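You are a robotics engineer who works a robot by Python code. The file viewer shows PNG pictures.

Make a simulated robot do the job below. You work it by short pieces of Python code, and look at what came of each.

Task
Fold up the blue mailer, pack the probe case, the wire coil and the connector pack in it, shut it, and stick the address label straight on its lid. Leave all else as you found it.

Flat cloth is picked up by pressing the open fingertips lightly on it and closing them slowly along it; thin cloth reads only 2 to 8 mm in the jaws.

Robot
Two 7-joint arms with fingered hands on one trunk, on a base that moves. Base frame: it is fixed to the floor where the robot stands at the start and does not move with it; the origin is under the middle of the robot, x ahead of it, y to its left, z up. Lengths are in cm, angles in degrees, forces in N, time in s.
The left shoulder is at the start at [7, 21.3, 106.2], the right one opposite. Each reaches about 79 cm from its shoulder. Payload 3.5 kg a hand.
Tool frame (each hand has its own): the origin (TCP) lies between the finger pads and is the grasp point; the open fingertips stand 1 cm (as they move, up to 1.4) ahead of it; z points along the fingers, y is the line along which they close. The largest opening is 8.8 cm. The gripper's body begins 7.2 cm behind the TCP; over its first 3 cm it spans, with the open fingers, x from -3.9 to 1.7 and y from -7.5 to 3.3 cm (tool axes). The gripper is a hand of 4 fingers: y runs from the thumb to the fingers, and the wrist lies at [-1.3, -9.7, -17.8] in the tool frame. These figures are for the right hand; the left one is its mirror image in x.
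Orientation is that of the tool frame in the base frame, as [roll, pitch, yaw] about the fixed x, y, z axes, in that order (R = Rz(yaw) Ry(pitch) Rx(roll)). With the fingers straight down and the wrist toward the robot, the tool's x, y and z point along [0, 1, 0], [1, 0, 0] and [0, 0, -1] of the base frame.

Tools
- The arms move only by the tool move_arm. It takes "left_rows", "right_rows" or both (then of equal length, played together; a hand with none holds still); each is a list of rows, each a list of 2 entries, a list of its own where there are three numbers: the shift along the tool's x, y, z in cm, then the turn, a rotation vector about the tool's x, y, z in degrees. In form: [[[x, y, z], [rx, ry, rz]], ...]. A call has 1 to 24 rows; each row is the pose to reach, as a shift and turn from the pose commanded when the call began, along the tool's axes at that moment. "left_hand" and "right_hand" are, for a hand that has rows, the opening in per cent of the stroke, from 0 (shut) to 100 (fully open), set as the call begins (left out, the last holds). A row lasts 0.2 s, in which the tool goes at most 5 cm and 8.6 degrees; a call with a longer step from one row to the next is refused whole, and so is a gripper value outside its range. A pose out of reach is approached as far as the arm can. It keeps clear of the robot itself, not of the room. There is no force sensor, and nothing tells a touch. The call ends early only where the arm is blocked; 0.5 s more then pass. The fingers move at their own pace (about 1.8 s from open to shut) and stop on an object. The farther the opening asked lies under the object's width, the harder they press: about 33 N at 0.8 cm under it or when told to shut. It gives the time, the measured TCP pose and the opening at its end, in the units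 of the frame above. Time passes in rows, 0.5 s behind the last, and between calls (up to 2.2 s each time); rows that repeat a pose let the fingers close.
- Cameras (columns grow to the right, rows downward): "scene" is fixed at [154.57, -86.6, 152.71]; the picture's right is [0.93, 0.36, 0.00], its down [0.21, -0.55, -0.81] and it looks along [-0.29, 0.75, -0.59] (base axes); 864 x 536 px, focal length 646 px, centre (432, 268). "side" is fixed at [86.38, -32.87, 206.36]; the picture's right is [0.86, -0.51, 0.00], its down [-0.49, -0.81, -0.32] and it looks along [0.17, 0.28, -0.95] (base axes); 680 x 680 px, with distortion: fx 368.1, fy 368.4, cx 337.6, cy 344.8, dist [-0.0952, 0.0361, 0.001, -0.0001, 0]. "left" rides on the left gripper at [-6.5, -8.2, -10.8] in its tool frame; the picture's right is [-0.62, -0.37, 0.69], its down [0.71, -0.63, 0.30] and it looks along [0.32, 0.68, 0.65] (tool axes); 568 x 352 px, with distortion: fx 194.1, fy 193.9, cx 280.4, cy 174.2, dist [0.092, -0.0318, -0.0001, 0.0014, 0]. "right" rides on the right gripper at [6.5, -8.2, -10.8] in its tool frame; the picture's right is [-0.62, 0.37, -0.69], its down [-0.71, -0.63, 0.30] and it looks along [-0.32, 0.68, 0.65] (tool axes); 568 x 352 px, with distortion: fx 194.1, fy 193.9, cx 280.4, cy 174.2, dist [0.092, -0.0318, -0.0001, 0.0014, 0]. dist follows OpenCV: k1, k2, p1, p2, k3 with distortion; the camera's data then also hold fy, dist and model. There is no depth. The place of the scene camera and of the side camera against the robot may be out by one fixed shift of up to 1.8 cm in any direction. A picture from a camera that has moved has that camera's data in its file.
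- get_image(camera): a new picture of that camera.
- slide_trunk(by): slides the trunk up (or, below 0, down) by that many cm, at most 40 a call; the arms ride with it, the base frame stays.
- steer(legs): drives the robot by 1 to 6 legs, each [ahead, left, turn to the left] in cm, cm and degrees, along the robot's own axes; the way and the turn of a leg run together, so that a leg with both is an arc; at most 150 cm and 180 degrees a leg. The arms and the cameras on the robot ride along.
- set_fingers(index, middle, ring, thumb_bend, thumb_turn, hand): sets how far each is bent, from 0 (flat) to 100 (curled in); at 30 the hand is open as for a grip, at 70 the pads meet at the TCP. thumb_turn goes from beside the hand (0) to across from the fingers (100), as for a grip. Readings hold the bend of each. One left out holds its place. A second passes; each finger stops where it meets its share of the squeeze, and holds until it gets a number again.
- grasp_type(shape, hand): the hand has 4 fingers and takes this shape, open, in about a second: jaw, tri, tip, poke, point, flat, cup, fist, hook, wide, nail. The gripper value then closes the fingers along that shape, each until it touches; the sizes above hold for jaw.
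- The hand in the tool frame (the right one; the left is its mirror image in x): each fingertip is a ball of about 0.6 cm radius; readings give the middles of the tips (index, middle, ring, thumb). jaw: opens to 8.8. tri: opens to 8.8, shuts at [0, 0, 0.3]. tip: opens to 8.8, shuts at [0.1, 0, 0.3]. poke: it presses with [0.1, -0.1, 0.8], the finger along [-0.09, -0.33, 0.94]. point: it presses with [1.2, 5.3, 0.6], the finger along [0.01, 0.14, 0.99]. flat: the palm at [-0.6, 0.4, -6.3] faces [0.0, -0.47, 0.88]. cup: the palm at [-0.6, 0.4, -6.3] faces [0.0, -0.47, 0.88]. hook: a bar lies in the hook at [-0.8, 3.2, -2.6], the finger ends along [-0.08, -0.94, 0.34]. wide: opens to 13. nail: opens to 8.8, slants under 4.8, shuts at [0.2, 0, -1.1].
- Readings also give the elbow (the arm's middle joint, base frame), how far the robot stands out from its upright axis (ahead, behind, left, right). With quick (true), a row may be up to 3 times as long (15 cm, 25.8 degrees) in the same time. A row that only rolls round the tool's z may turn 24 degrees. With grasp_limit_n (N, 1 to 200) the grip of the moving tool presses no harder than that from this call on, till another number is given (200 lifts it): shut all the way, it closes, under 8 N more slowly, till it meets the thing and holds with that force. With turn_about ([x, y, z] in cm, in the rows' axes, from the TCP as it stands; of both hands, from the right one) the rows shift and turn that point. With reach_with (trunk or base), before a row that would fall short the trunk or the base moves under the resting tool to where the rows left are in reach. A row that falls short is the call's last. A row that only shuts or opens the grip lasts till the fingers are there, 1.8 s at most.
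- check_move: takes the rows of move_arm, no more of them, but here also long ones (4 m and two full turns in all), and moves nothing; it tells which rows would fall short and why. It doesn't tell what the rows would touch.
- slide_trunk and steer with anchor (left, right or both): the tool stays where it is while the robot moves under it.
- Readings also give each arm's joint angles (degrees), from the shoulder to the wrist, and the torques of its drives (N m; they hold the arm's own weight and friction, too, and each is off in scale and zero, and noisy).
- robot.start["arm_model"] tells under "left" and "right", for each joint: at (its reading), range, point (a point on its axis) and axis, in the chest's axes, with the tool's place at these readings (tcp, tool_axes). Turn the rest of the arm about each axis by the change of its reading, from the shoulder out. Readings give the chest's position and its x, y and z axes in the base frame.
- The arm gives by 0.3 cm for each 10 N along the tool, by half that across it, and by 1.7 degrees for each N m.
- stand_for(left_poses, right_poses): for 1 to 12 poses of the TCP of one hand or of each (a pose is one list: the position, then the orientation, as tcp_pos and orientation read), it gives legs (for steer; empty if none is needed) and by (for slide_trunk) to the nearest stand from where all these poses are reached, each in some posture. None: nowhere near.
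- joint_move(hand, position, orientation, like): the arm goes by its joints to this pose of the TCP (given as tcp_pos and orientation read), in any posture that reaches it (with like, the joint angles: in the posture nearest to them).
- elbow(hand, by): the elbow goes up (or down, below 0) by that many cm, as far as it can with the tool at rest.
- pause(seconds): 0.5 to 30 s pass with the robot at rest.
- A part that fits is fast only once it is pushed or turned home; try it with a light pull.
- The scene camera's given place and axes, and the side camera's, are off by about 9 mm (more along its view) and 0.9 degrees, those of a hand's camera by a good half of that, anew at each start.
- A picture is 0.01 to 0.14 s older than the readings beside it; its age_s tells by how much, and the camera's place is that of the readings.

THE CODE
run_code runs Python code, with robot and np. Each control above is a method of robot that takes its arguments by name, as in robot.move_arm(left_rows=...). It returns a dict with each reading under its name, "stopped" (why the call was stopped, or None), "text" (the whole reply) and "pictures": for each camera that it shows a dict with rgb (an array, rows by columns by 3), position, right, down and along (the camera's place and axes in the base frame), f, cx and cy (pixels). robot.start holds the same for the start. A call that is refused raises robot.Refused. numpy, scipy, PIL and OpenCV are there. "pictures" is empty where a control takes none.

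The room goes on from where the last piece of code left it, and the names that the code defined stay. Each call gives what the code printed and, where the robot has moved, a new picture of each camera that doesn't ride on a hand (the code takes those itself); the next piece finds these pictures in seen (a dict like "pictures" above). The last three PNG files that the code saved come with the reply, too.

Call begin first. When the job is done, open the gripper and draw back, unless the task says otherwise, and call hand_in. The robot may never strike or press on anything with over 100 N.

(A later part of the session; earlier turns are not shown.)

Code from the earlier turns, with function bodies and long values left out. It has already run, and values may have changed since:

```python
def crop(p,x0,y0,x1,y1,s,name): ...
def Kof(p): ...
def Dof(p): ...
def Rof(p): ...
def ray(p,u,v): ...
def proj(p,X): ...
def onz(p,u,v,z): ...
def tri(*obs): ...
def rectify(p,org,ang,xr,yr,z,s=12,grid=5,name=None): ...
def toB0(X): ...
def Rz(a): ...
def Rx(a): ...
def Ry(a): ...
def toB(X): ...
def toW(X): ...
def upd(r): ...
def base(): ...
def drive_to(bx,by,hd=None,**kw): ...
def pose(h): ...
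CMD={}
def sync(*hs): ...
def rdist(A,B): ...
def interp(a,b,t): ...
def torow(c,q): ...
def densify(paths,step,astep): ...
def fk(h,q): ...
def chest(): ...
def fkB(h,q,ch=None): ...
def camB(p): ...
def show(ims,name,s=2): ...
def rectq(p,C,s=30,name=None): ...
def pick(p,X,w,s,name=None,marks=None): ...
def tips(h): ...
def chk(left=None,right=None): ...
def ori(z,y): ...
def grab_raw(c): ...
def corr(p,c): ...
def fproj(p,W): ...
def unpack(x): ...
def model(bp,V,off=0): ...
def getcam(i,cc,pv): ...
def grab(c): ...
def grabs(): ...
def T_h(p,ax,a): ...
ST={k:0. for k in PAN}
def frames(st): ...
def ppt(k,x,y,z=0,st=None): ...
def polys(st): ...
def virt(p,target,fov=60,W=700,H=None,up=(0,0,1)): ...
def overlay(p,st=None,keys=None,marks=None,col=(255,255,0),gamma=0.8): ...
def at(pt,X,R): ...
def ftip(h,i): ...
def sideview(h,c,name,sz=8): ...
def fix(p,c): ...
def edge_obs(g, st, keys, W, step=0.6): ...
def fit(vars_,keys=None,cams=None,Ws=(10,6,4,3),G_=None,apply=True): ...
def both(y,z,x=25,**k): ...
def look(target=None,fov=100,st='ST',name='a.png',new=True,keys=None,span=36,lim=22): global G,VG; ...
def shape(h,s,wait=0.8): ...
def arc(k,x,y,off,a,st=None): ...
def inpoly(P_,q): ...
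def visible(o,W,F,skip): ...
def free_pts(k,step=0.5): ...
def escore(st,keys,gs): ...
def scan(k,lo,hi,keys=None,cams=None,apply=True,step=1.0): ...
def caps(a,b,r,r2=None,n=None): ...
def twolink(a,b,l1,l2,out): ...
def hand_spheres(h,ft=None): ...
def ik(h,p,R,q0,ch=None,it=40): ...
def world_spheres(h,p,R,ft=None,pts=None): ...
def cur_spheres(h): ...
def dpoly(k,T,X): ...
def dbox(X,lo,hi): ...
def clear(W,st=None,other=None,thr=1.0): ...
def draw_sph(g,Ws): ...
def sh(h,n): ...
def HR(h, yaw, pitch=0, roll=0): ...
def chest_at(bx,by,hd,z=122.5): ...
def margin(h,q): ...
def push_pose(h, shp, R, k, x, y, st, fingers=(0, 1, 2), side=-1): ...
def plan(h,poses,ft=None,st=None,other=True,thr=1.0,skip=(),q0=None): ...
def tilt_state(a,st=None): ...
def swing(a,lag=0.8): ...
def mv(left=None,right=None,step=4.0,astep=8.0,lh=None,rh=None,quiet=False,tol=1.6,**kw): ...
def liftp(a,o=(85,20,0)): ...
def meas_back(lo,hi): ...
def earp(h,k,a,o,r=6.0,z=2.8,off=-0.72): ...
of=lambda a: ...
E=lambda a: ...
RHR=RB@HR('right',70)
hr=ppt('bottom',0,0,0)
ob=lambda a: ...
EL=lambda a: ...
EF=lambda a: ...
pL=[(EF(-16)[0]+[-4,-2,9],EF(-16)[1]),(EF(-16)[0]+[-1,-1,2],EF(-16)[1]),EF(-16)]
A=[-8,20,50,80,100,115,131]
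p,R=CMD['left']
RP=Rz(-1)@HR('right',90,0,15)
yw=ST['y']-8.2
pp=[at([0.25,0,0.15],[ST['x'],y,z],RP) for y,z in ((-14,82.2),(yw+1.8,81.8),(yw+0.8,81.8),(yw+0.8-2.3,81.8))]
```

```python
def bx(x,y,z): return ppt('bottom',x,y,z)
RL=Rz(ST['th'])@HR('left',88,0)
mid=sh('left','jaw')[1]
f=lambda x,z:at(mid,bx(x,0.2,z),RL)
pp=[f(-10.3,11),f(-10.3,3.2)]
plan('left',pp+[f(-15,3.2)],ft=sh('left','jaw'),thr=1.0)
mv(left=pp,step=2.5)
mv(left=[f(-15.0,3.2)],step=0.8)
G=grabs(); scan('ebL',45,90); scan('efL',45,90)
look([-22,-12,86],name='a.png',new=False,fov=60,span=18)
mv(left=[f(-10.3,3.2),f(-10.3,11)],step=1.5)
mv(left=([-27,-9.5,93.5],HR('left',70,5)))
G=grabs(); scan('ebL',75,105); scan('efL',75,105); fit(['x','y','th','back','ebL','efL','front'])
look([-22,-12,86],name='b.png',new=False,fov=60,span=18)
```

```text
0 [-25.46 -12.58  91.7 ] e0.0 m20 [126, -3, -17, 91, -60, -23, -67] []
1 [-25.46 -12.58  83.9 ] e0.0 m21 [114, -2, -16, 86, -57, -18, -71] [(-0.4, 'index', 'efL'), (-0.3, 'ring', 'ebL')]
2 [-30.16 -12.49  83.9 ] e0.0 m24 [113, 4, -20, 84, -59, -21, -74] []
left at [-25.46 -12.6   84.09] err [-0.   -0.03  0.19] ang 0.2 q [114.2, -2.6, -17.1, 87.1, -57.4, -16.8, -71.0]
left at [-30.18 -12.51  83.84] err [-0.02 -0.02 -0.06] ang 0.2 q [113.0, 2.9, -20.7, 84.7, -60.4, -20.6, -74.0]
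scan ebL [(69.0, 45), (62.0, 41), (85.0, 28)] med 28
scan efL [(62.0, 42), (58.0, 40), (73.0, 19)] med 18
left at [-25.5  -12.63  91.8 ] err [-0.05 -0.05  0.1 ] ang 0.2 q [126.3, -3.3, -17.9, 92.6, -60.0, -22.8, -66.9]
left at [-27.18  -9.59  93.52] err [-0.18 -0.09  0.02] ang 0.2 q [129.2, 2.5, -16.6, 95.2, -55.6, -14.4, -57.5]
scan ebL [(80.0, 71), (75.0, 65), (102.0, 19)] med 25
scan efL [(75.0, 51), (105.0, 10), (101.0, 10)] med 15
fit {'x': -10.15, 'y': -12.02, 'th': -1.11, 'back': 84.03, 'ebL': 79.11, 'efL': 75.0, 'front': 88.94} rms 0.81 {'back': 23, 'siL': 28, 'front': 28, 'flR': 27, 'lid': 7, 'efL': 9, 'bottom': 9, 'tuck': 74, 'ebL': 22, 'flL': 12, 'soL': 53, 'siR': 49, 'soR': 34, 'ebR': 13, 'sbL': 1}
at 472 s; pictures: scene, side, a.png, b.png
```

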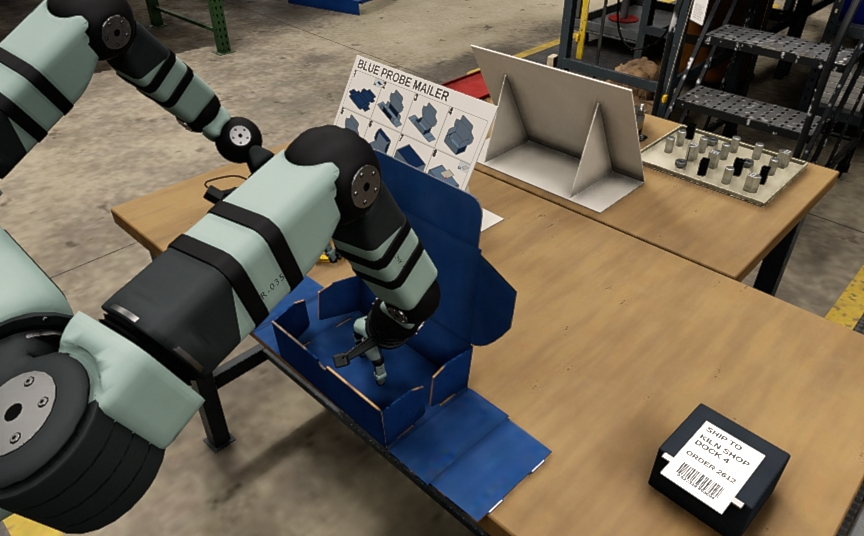

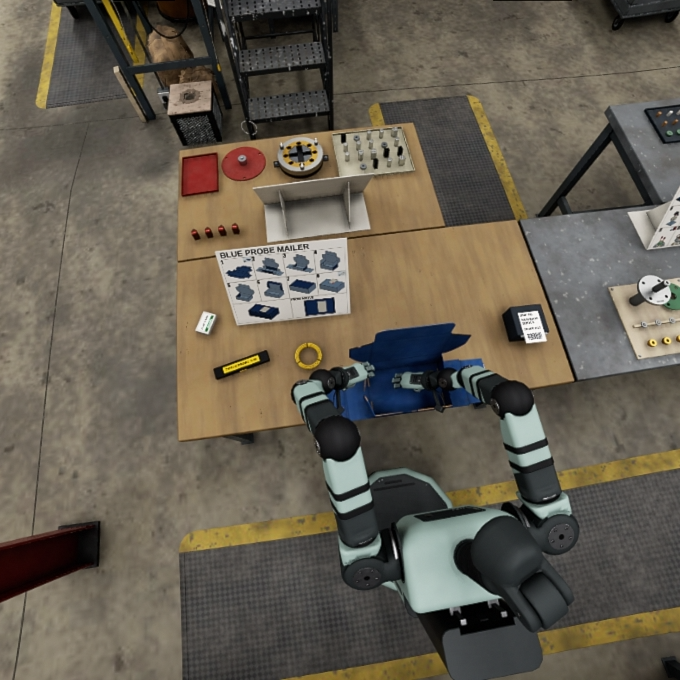

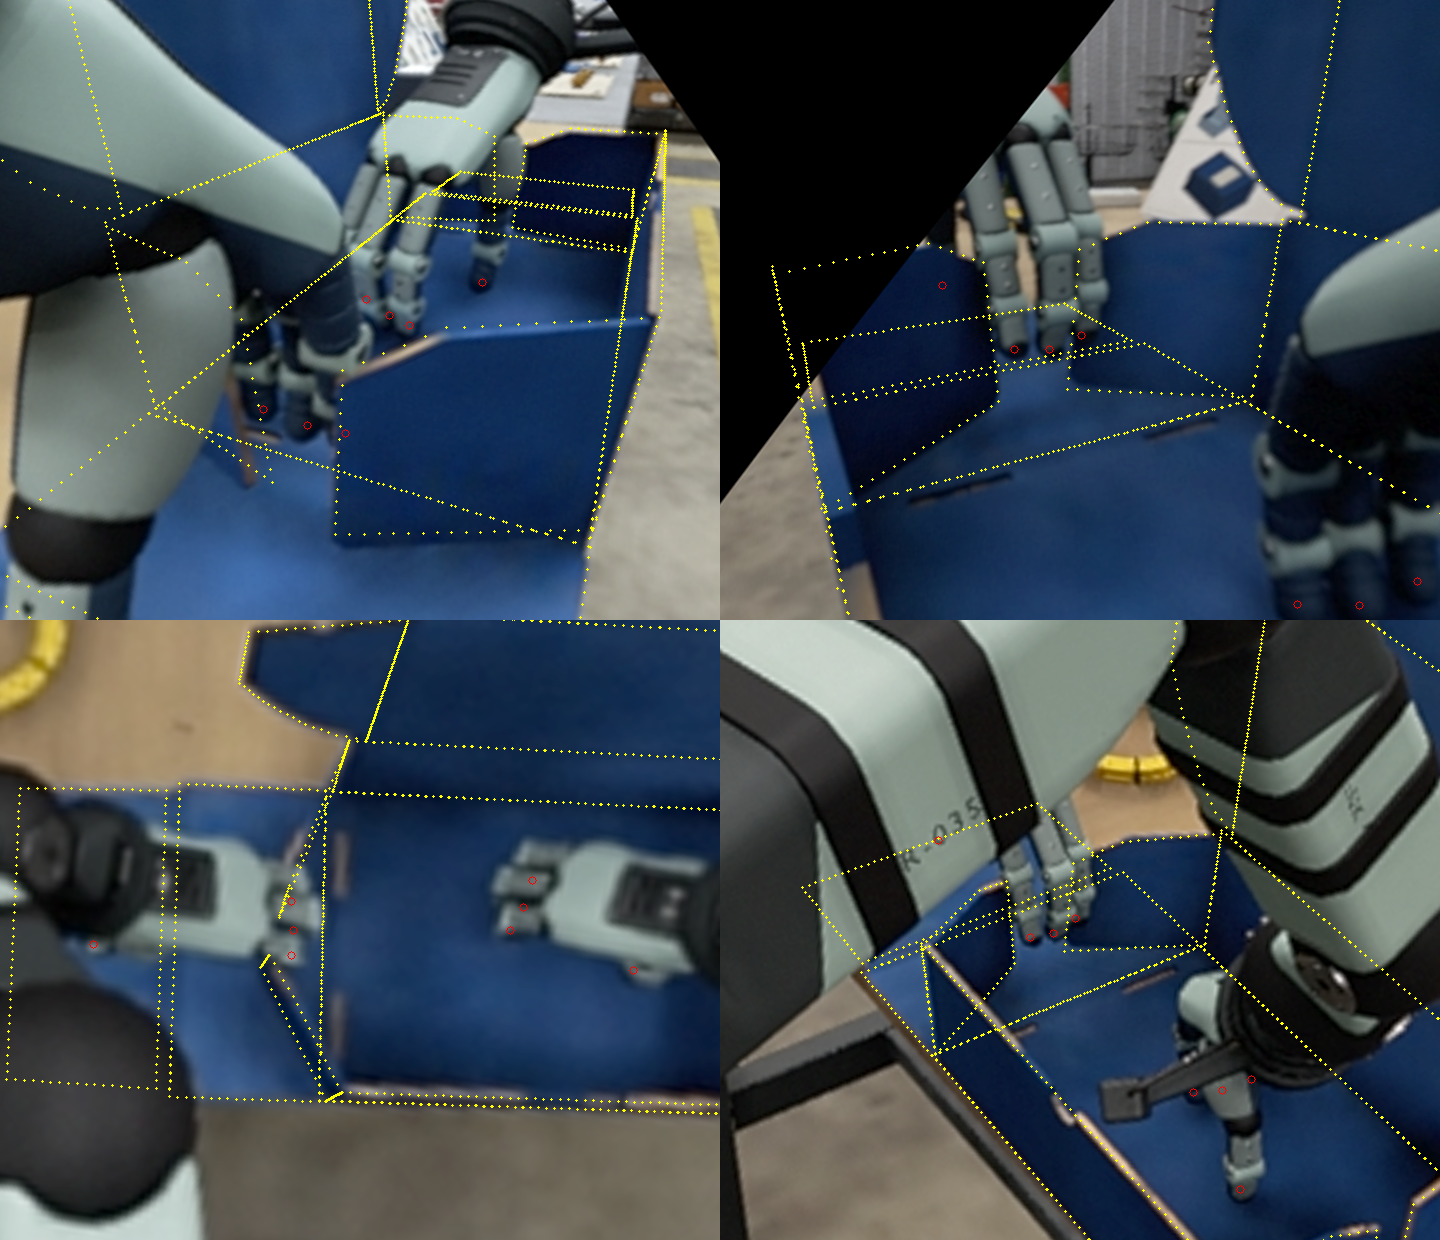

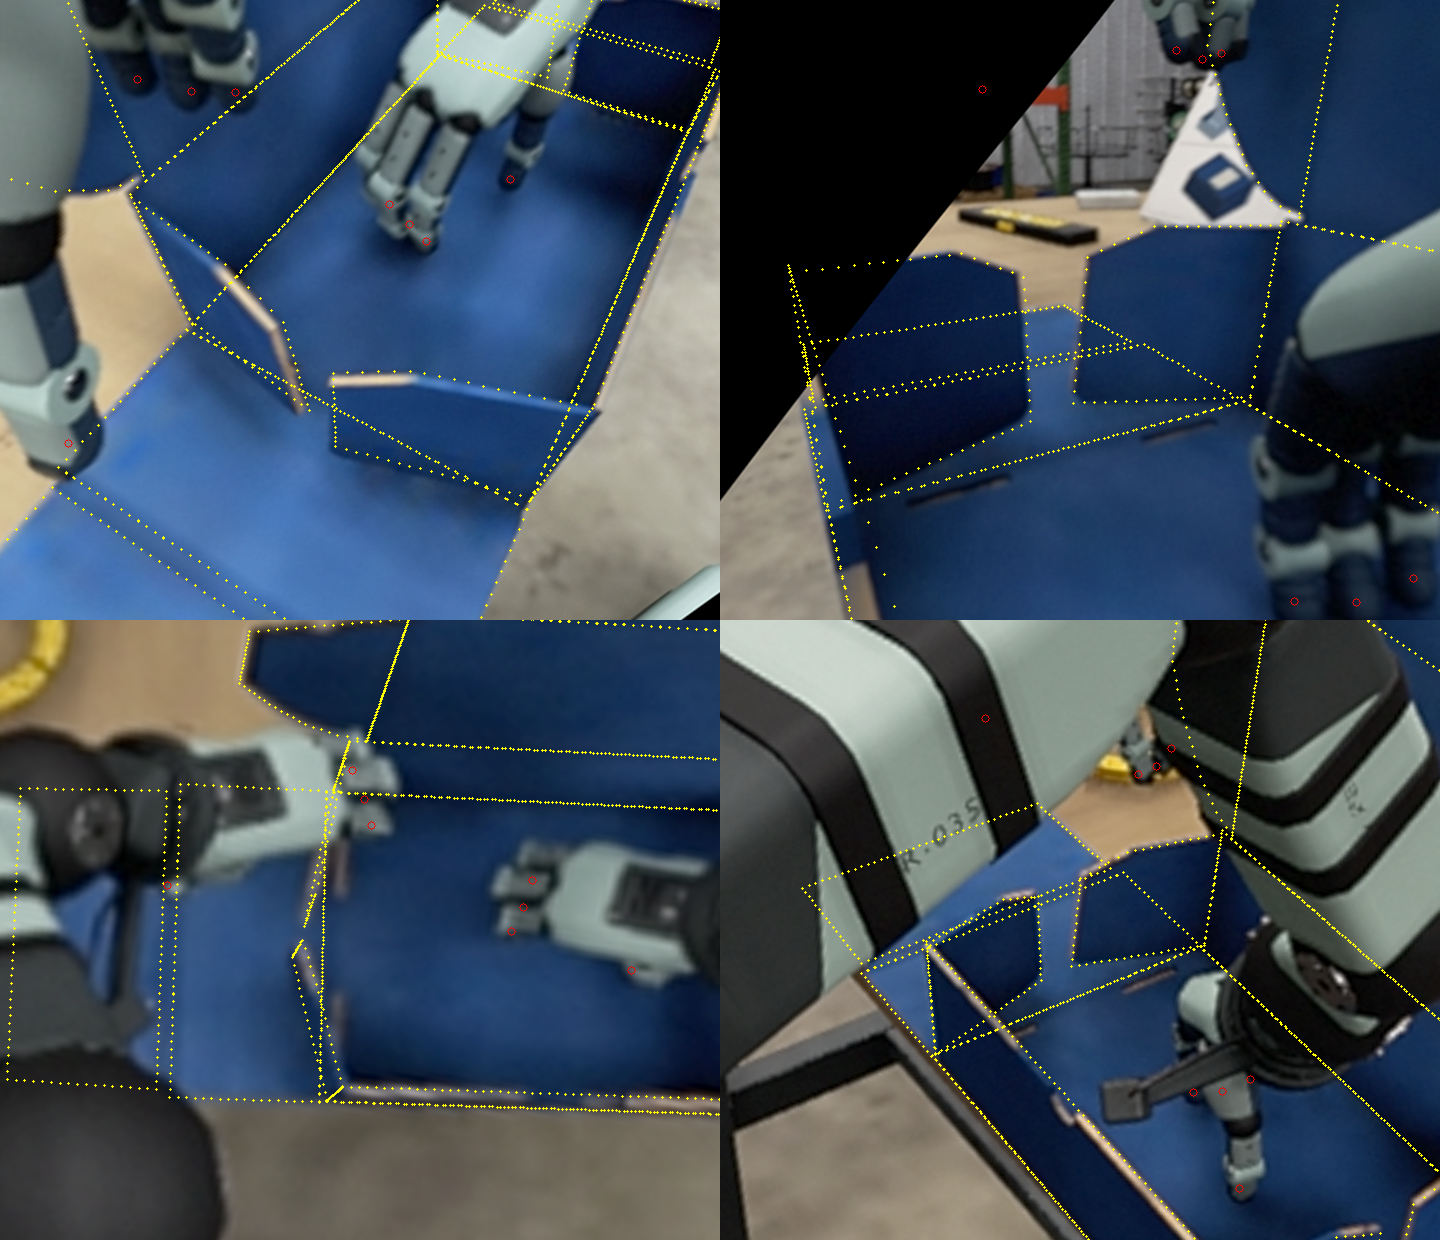

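```python
mv(left=[f(-17.5,11),f(-17.5,3.0)],step=2.5)
mv(left=[f(-11.7,3.0)],step=0.8)
G=grabs(); scan('ebL',85,125); scan('efL',85,125)
mv(left=[f(-17,3.0),f(-17,11)],step=1.5)
mv(left=([-27,-9.5,93.5],HR('left',70,5)))
G=grabs(); scan('ebL',70,105); scan('efL',70,105); fit(['x','y','th','back','ebL','efL','front'])
look([-22,-12,86],name='b.png',new=False,fov=60,span=18)
```

```text
left at [-32.63 -12.28  83.82] err [-0.    0.18  0.12] ang 0.1 q [112.2, 6.2, -21.8, 82.7, -61.3, -22.8, -75.3]
left at [-26.97 -12.45  83.69] err [-0.13  0.13 -0.01] ang 0.1 q [113.4, -0.4, -17.5, 85.7, -57.7, -18.7, -71.8]
scan ebL [(107.0, 54), (87.0, 23), (92.0, 20)] med 20
scan efL [(106.0, 45), (93.0, 24), (86.0, 19)] med 23
left at [-32.32 -12.55  91.85] err [-0.18 -0.08  0.15] ang 0.1 q [124.6, 4.6, -23.3, 88.8, -63.8, -28.4, -71.1]
left at [-26.94  -9.6   93.61] err [ 0.06 -0.1   0.11] ang 0.5 q [129.4, 2.7, -16.1, 95.5, -55.0, -14.3, -57.2]
scan ebL [(91.0, 82), (86.0, 72), (102.0, 21)] med 25
scan efL [(84.0, 53)] med 22
fit {'x': -10.12, 'y': -11.96, 'th': -1.24, 'back': 83.91, 'ebL': 87.57, 'efL': 86.0, 'front': 86.56} rms 0.59 {'back': 22, 'siL': 34, 'front': 20, 'siR': 50, 'flR': 22, 'lid': 8, 'efL': 29, 'ebL': 19, 'tuck': 77, 'flL': 18, 'soL': 30, 'bottom': 8, 'soR': 31, 'ebR': 10, 'sbL': 1}
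at 482 s; pictures: scene, side, b.png
```

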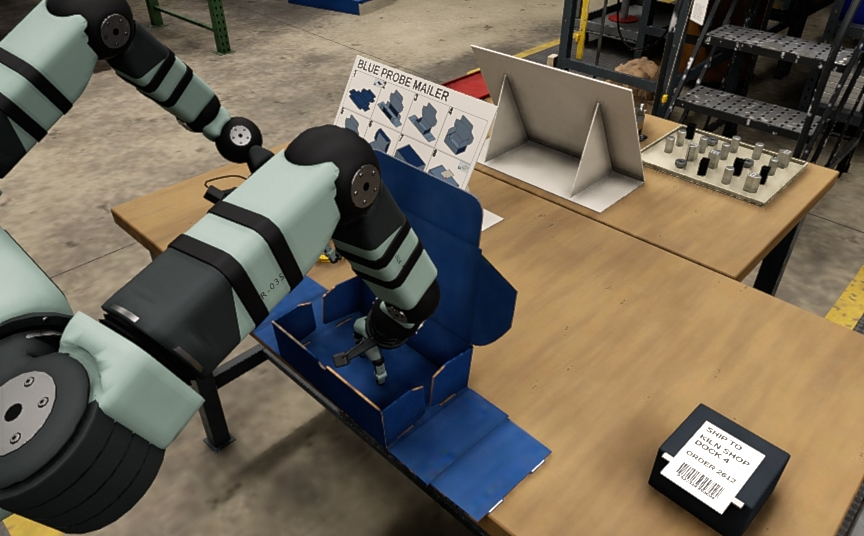

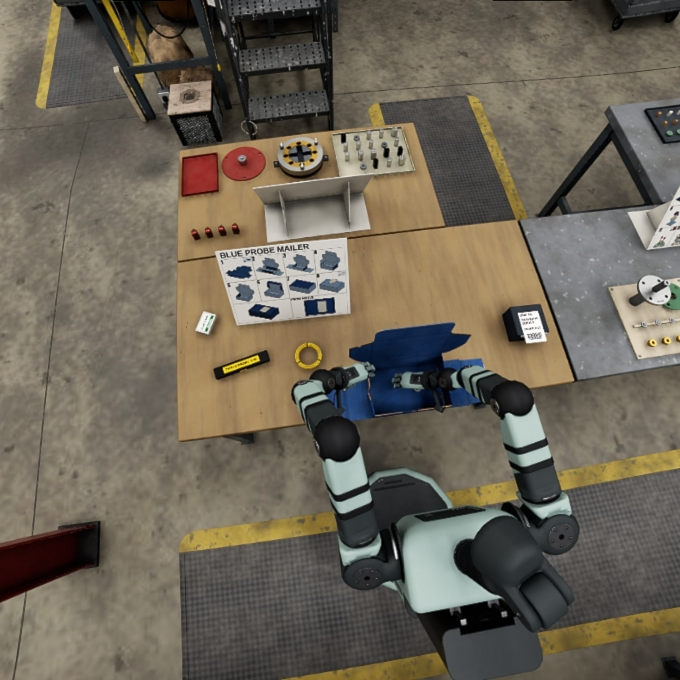

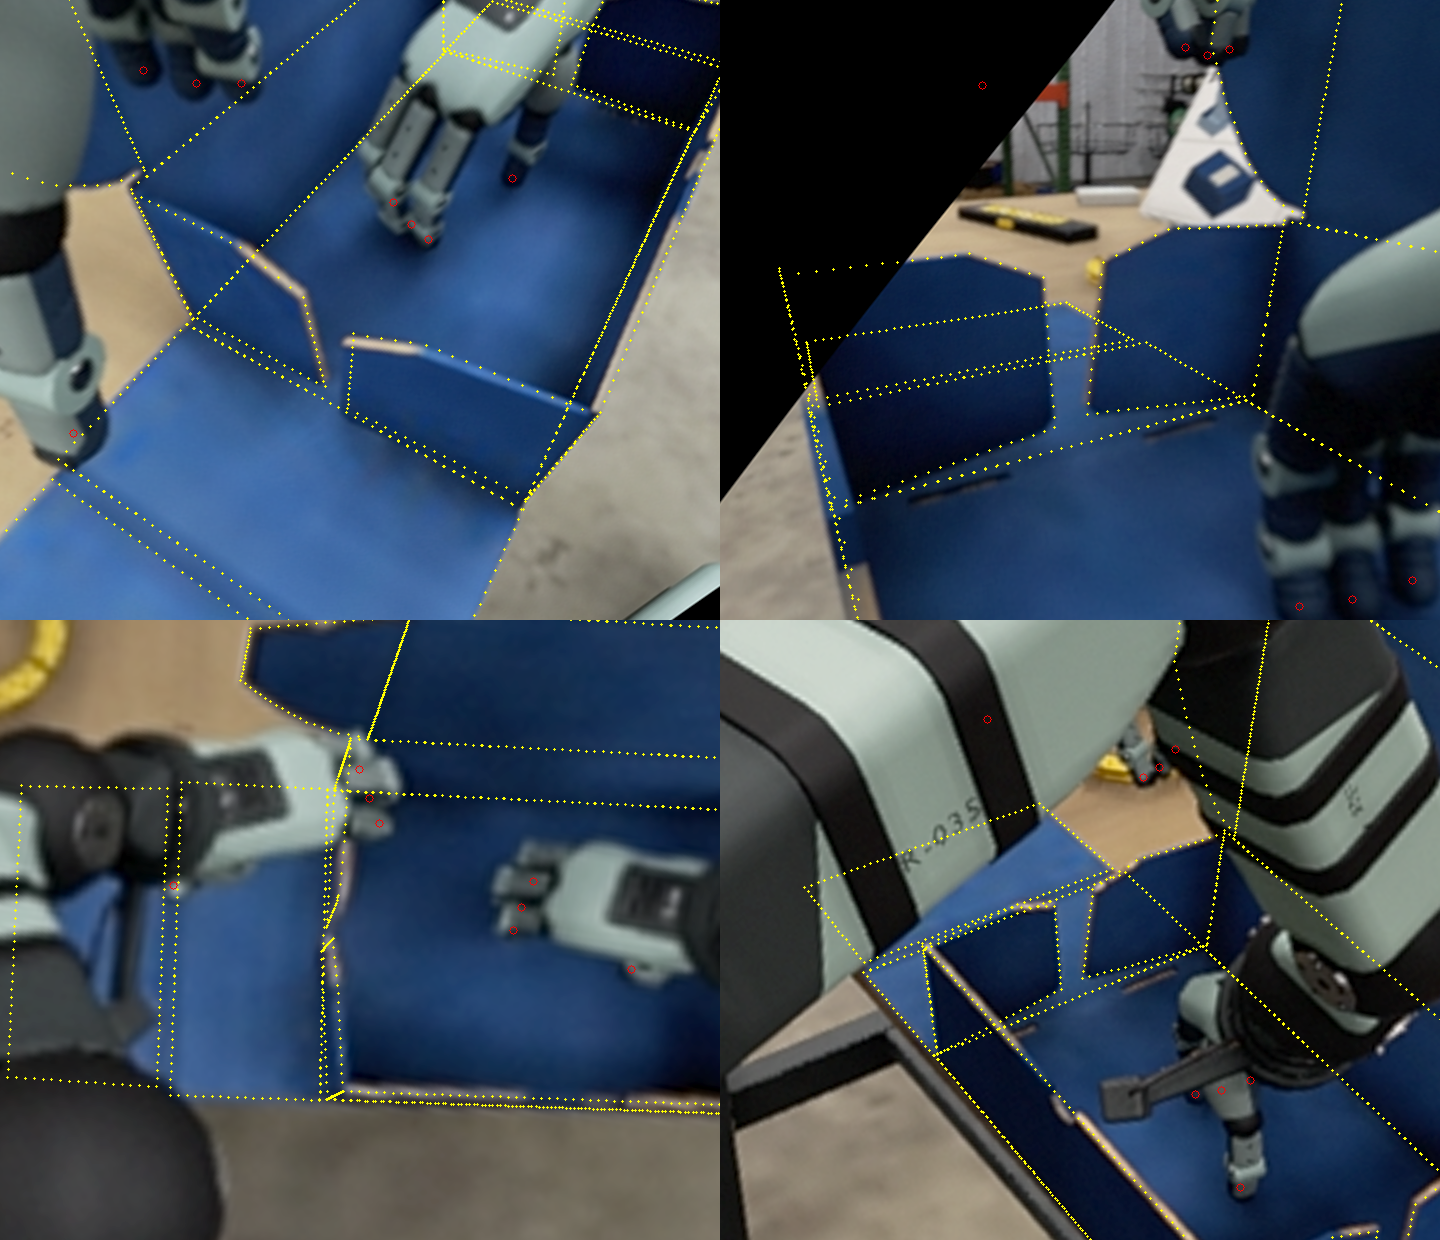

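```python
mv(left=[f(-17,11),f(-17,3.0)],step=3)
mv(left=[f(-11.0,3.0)],step=1.0)
mv(left=[f(-17,3.0),f(-17,11)],step=2)
mv(left=([-29,-11.5,95],HR('left',70,5)))
G=grabs(); ST['ebL']=90;ST['efL']=89; fit(['x','y','th','back','ebL','efL','front'])
# pull
yw=ST['y']-8.2
RP=Rz(0.5)@HR('right',88,0,15)
pp=[at([0.25,0,0.15],[ST['x'],y,z],RP) for y,z in ((-14,82.8),(yw+1.8,82.1),(yw+0.8,82.0),(yw+0.8-2.4,82.0))]
mv(right=(hr+[0,0,2.4],RHR))
mv(right=pp[:2],step=2.5,rh=100)
mv(right=pp[2:],step=0.5)
mv(right=pp[1],step=1)
ST['y']-=2.3
G=grabs(); fit(['x','y','th'],Ws=(14,10,6,4)); fit(['x','y','th','back','ebL','efL','front'])
look([-14,-14,84],name='b.png',new=False)
```

```text
left at [-32.15 -12.48  83.73] err [-0.06 -0.11  0.03] ang 0.3 q [112.4, 5.7, -21.1, 83.1, -60.6, -22.6, -74.8]
left at [-26.12 -12.39  83.77] err [-0.03  0.11  0.07] ang 0.3 q [113.8, -1.1, -16.5, 86.0, -56.8, -18.2, -71.2]
left at [-32.35 -12.29  91.78] err [-0.26  0.08  0.08] ang 0.3 q [124.7, 4.8, -23.0, 88.5, -63.3, -28.9, -70.7]
left at [-28.89 -11.43  95.19] err [0.11 0.07 0.19] ang 0.3 q [132.8, 2.8, -20.7, 100.6, -58.5, -14.7, -60.6]
fit {'x': -10.11, 'y': -11.94, 'th': -1.23, 'back': 83.77, 'ebL': 88.27, 'efL': 89.9, 'front': 86.65} rms 0.61 {'back': 22, 'siL': 40, 'front': 18, 'siR': 52, 'flR': 8, 'lid': 3, 'efL': 19, 'bottom': 23, 'tuck': 67, 'ebL': 23, 'flL': 19, 'soL': 32, 'soR': 31, 'ebR': 11, 'sbL': 1}
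right at [-10.06 -12.02  82.96] err [0.02 0.06 0.16] ang 0.3 q [117.8, -9.0, 0.5, 95.5, -34.8, 1.2, -54.0]
right at [-10.09 -18.06  82.18] err [ 0.01 -0.   -0.  ] ang 0.1 q [111.3, -7.0, -1.4, 86.1, -47.1, -23.6, -58.0]
right at [-10.05 -21.44  82.12] err [0.05 0.02 0.04] ang 0.1 q [114.3, -8.7, -2.1, 95.9, -46.9, -17.8, -62.3]
right at [-10.13 -18.08  82.29] err [-0.03 -0.02  0.11] ang 0.3 q [111.6, -7.1, -1.6, 86.7, -47.1, -23.1, -58.4]
fit {'x': -10.45, 'y': -14.23, 'th': 1.19} rms 0.81 {'back': 22, 'siL': 19, 'front': 19, 'flR': 30, 'lid': 9, 'efL': 33, 'bottom': 4, 'tuck': 74, 'ebL': 23, 'flL': 20, 'soL': 33, 'siR': 43, 'soR': 25, 'ebR': 10}
fit {'x': -10.46, 'y': -14.26, 'th': 1.18, 'back': 83.46, 'ebL': 89.59, 'efL': 82.34, 'front': 88.83} rms 0.61 {'back': 22, 'siL': 20, 'front': 32, 'flR': 28, 'lid': 7, 'efL': 32, 'bottom': 4, 'tuck': 75, 'ebL': 22, 'flL': 20, 'soL': 35, 'siR': 41, 'soR': 24, 'efR': 1, 'ebR': 10}
at 496 s; pictures: scene, side, b.png
```

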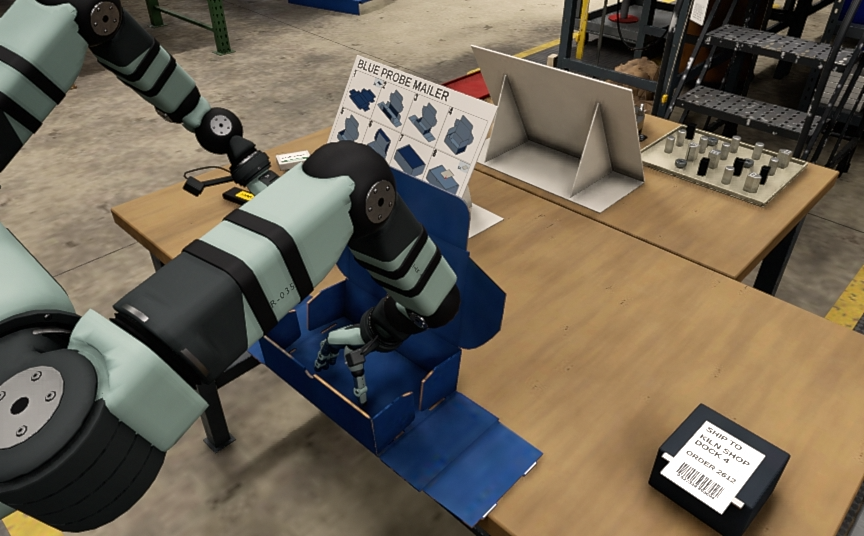

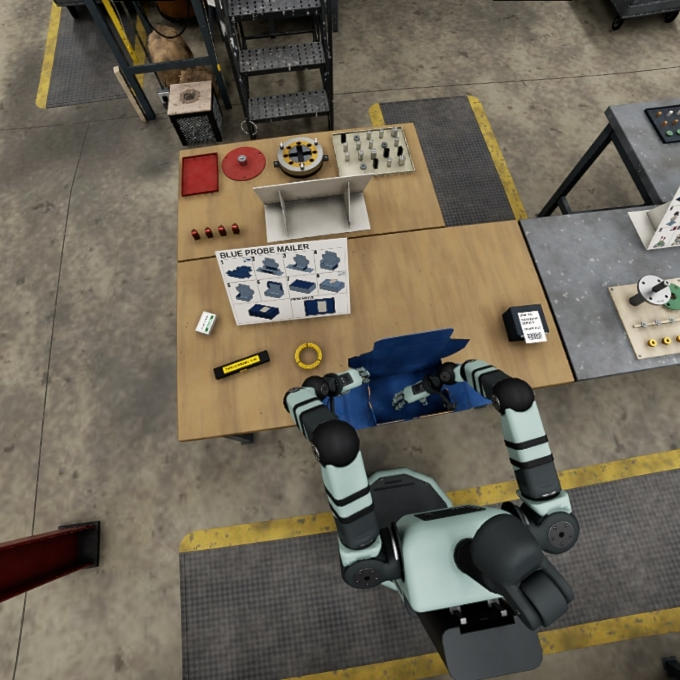

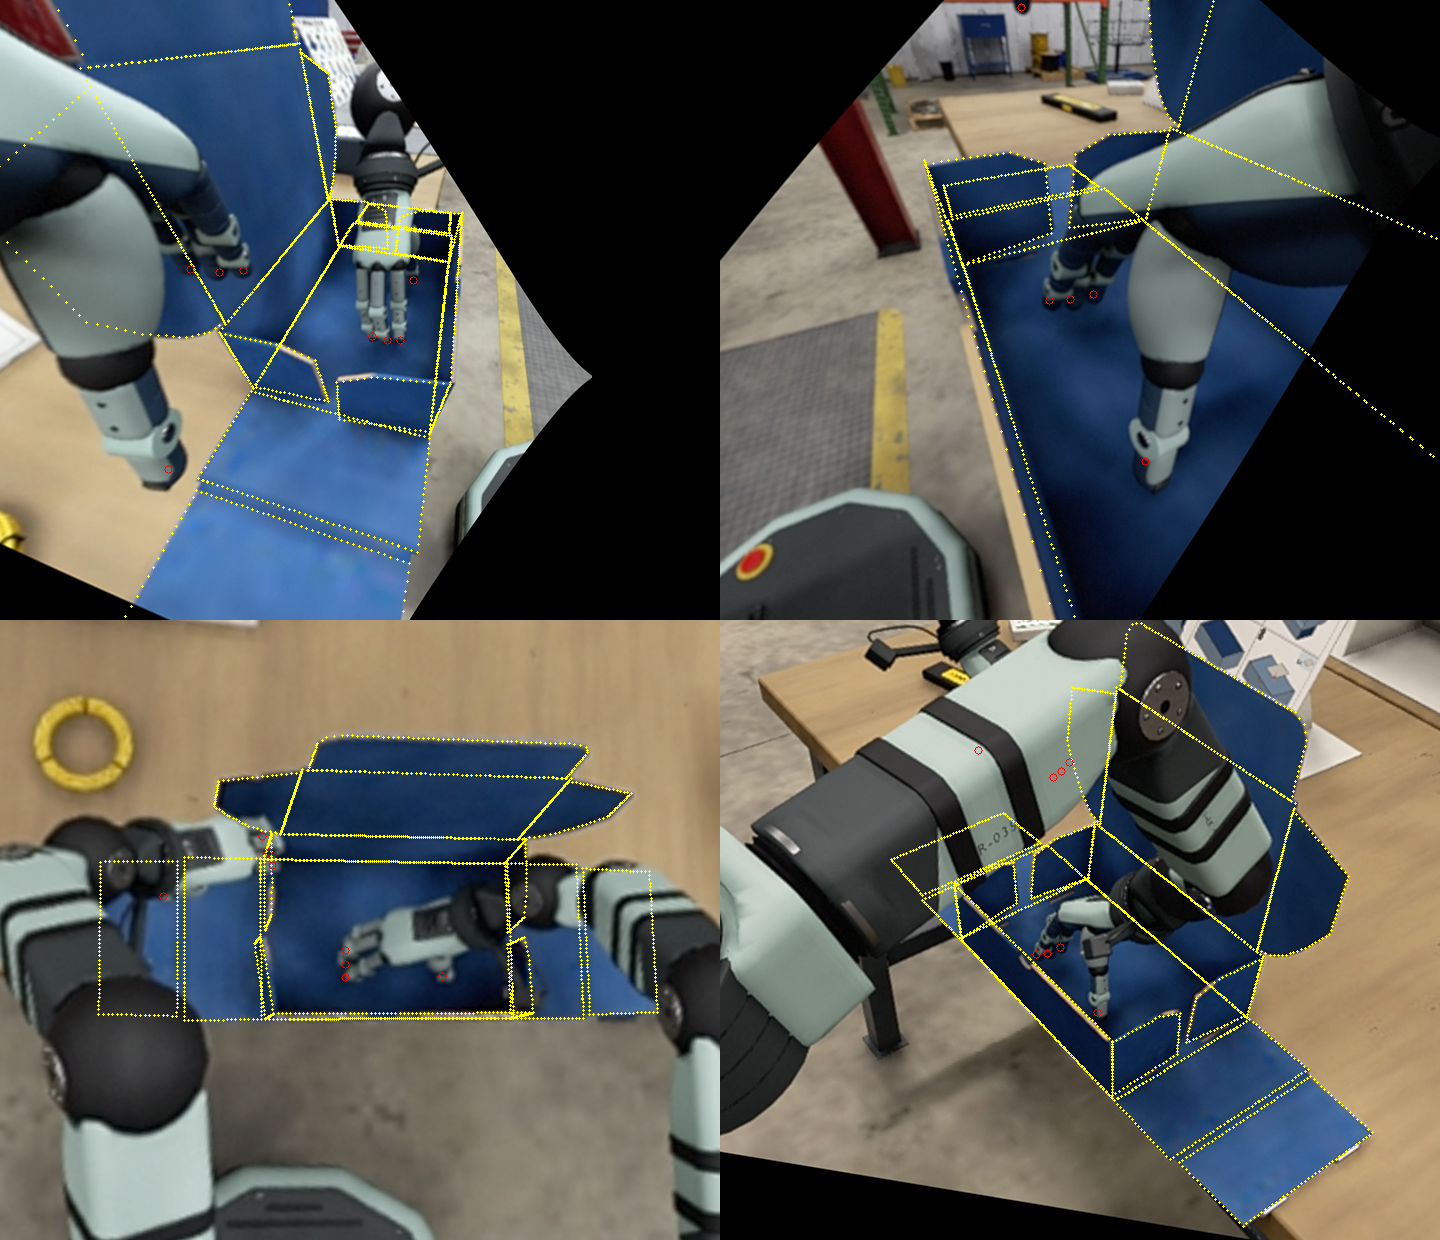

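```python
RHR=Rz(ST['th'])@HR('right',70,0,0)
hr=bx(1.5,0.6,0)
plan('right',[(hr+[0,0,2.2],RHR),(hr+[0,0,0.1],RHR)],ft=sh('right','jaw')*[1,0.66,1],thr=2)
mv(right=(hr+[0,0,2.2],RHR),rh=60,step=2)
mv(right=[(hr+[0,0,1.2],RHR),(hr+[0,0,0.1],RHR)],step=0.6)
mv(left=([-27,-12.5,93.5],HR('left',70,5)))
G=grabs(); scan('efL',70,100); fit(['x','y','th','back','ebL','efL','front'])
look([-22,-14,86],name='b.png',new=False,fov=60,span=18)
```

```text
0 [ -8.97 -13.63  82.6 ] e0.0 m13 [118, -9, -2, 98, -38, 2, -57] [(1.2, 'middle', 'bottom'), (1.3, 'index', 'bottom'), (1.4, 'thumb', 'bottom'), (1.5, 'ring', 'bottom'), (1.6, 'middle', 'table')]
1 [ -8.97 -13.63  80.5 ] e0.0 m13 [114, -9, -2, 95, -38, 3, -58] [(-0.7, 'thumb', 'bottom'), (-0.6, 'index', 'bottom'), (-0.6, 'ring', 'bottom'), (-0.5, 'middle', 'bottom'), (-0.5, 'middle', 'table')]
right at [ -8.93 -13.73  82.63] err [ 0.04 -0.09  0.03] ang 0.3 q [118.3, -8.9, -1.5, 98.7, -37.6, 1.8, -57.9]
right at [ -9.17 -13.51  81.35] err [-0.2   0.12  0.85] ang 0.5 q [115.1, -8.7, -1.6, 95.9, -37.6, 2.2, -58.3]
left at [-27.01 -12.41  93.61] err [-0.01  0.09  0.11] ang 0.3 q [131.8, 0.5, -18.8, 103.6, -57.1, -10.5, -61.8]
scan efL [(85.0, 53)] med 20
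fit {'x': -10.4, 'y': -14.37, 'th': 1.4, 'back': 83.29, 'ebL': 89.28, 'efL': 80.58, 'front': 88.55} rms 0.81 {'back': 26, 'siL': 25, 'front': 24, 'siR': 65, 'flR': 44, 'efL': 17, 'bottom': 4, 'tuck': 75, 'ebL': 26, 'flL': 15, 'soL': 31, 'lid': 6, 'soR': 41, 'efR': 3, 'ebR': 12, 'sbL': 2}
at 499 s; pictures: scene, side, b.png
```

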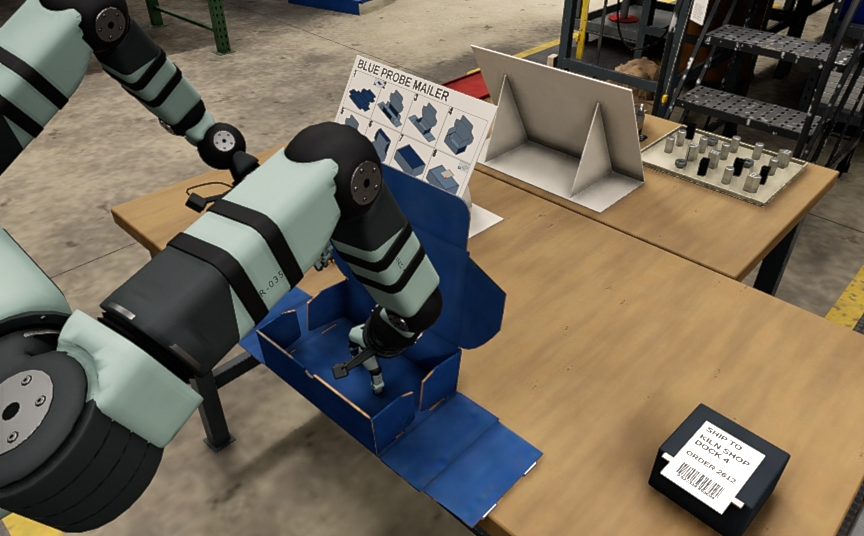

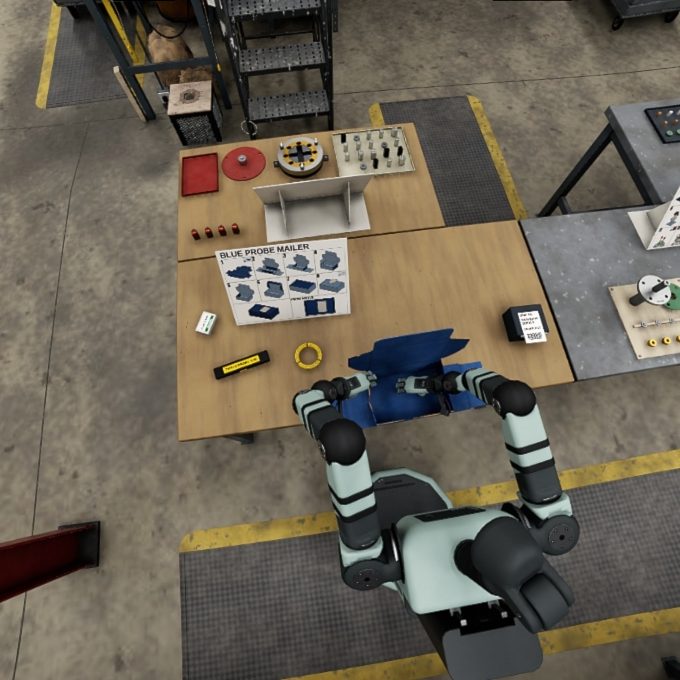

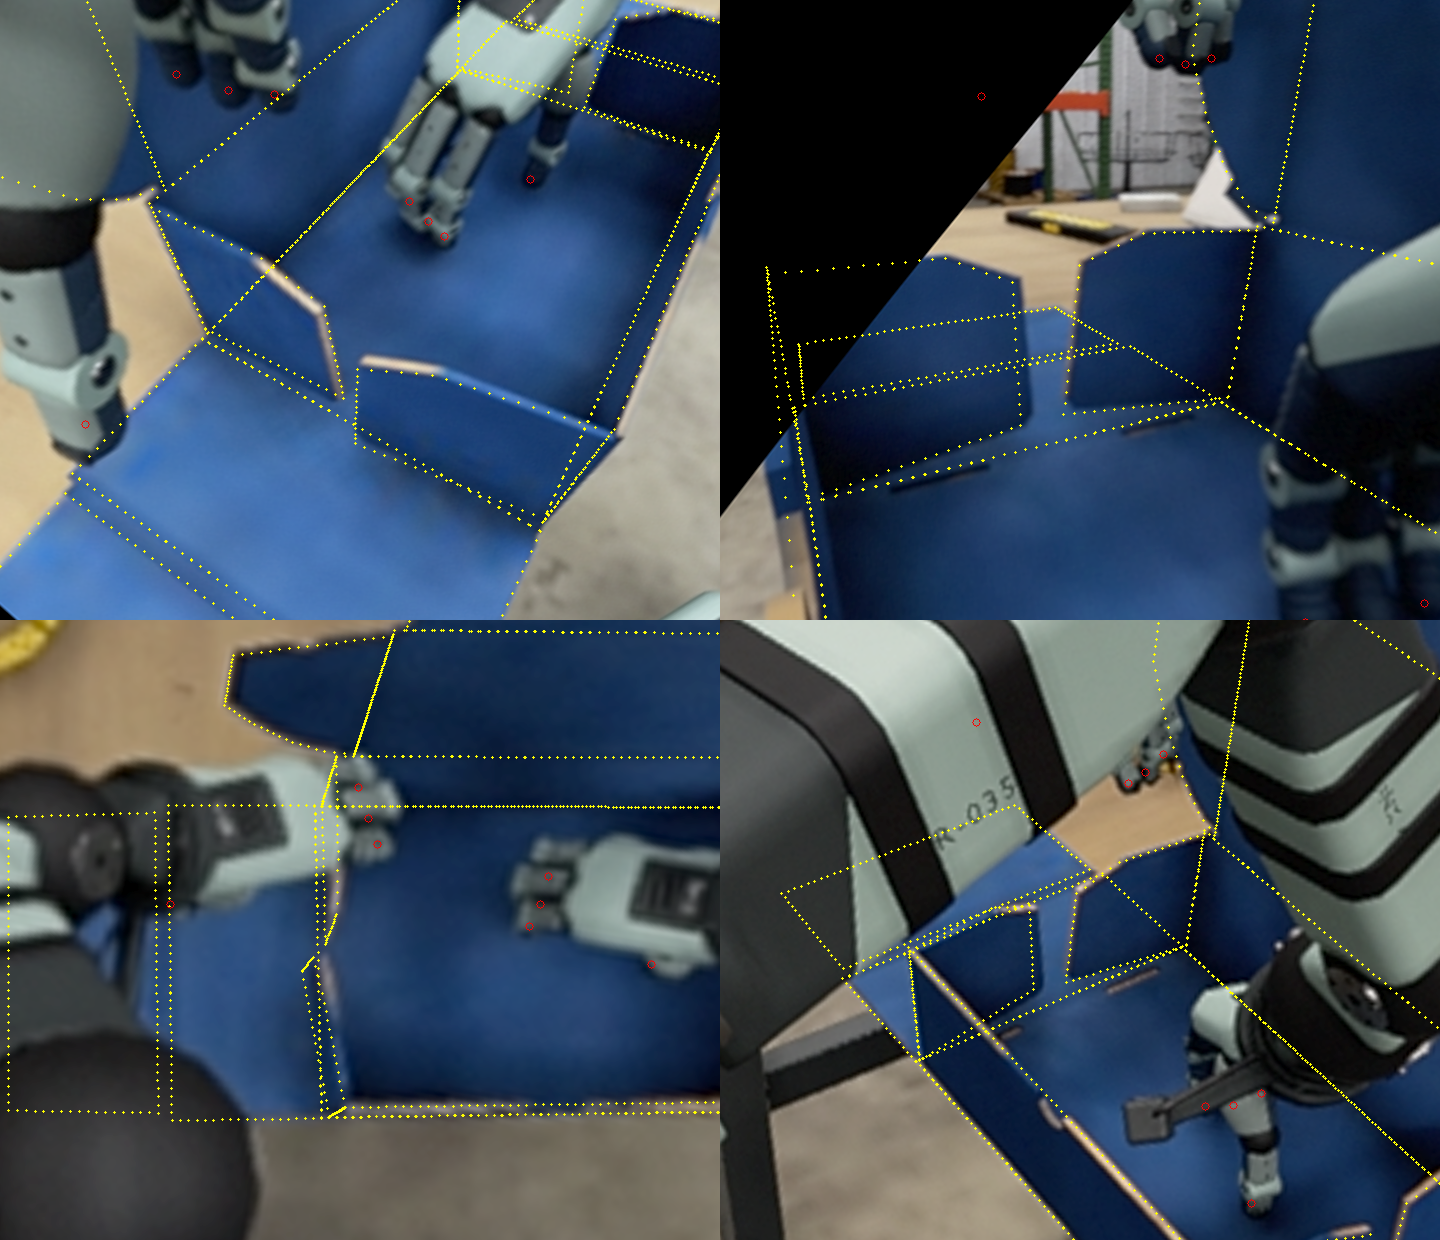

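```python
ST['efL']=85
RL=Rz(ST['th'])@HR('left',88,0)
f2=lambda x,z:at(mid,bx(x,-2.0,z),RL)
mv(left=[f2(-16.5,11),f2(-16.5,3.0)],step=3)
mv(left=[f2(-10.9,3.0)],step=1.0)
G=grabs(); scan('efL',100,135)
mv(left=[f2(-16.5,3.0),f2(-16.5,11)],step=2)
mv(left=([-27,-12.5,93.5],HR('left',70,5)))
G=grabs(); scan('efL',75,105); scan('ebL',75,105)
look([-22,-14,86],name='b.png',new=False,fov=60,span=18)
# plan side lift with the flat hand
FLm=sh('left','flat')[1]
def SL(a,x=-25.0,y=-6.6,off=-0.75,o=None):
    s=dict(ST); s['soL']=a
    return at(FLm,ppt('siL',x,y,off,s),Rz(ST['th'])@HR('left',*o)),s
for o in ((0,38,0),(15,38,0),(30,38,0),(45,38,0)):
    print(o); plan('left',[SL(-4,o=o)[0]],ft=sh('left','flat'),st=[SL(0,o=o)[1]])
```

```text
left at [-31.74 -17.97  83.63] err [ 0.05 -0.01 -0.07] ang 0.3 q [116.8, 2.7, -24.2, 101.1, -59.7, -13.6, -84.4]
left at [-26.23 -17.75  83.7 ] err [-0.04  0.08  0.  ] ang 0.5 q [118.0, -3.4, -18.5, 103.1, -56.3, -8.9, -79.7]
scan efL [(120.0, 35), (116.0, 31), (109.0, 18)] med 18
left at [-31.8  -17.84  91.76] err [-0.01  0.12  0.06] ang 0.3 q [130.4, 0.9, -26.9, 107.2, -61.8, -21.3, -80.1]
left at [-27.07 -12.49  93.44] err [-0.07  0.01 -0.06] ang 0.2 q [132.2, 1.1, -18.3, 104.2, -56.0, -10.6, -62.4]
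scan efL [(87.0, 40), (82.0, 40), (105.0, 8)] med 22
scan ebL [(88.0, 74), (84.0, 69)] med 31
(0, 38, 0)
0 [-34.11 -27.62  72.05] e0.0 m3 [1, 46, 93, 107, -81, 14, -149] [(0.8, 'middle', 'siL')]
(15, 38, 0)
0 [-35.71 -27.68  72.05] e0.0 m2 [26, 56, 61, 104, -82, 12, -134] [(0.8, 'middle', 'siL')]
(30, 38, 0)
0 [-37.27 -27.33  72.05] e0.0 m2 [48, 56, 32, 97, -82, 5, -119] [(0.8, 'middle', 'siL'), (1.0, 'ring', 'siL')]
(45, 38, 0)
0 [-38.69 -26.59  72.05] e0.0 m2 [59, 53, 18, 86, -82, -6, -107] [(0.8, 'middle', 'siL'), (0.9, 'ring', 'siL')]
at 508 s; pictures: scene, side, b.png
```

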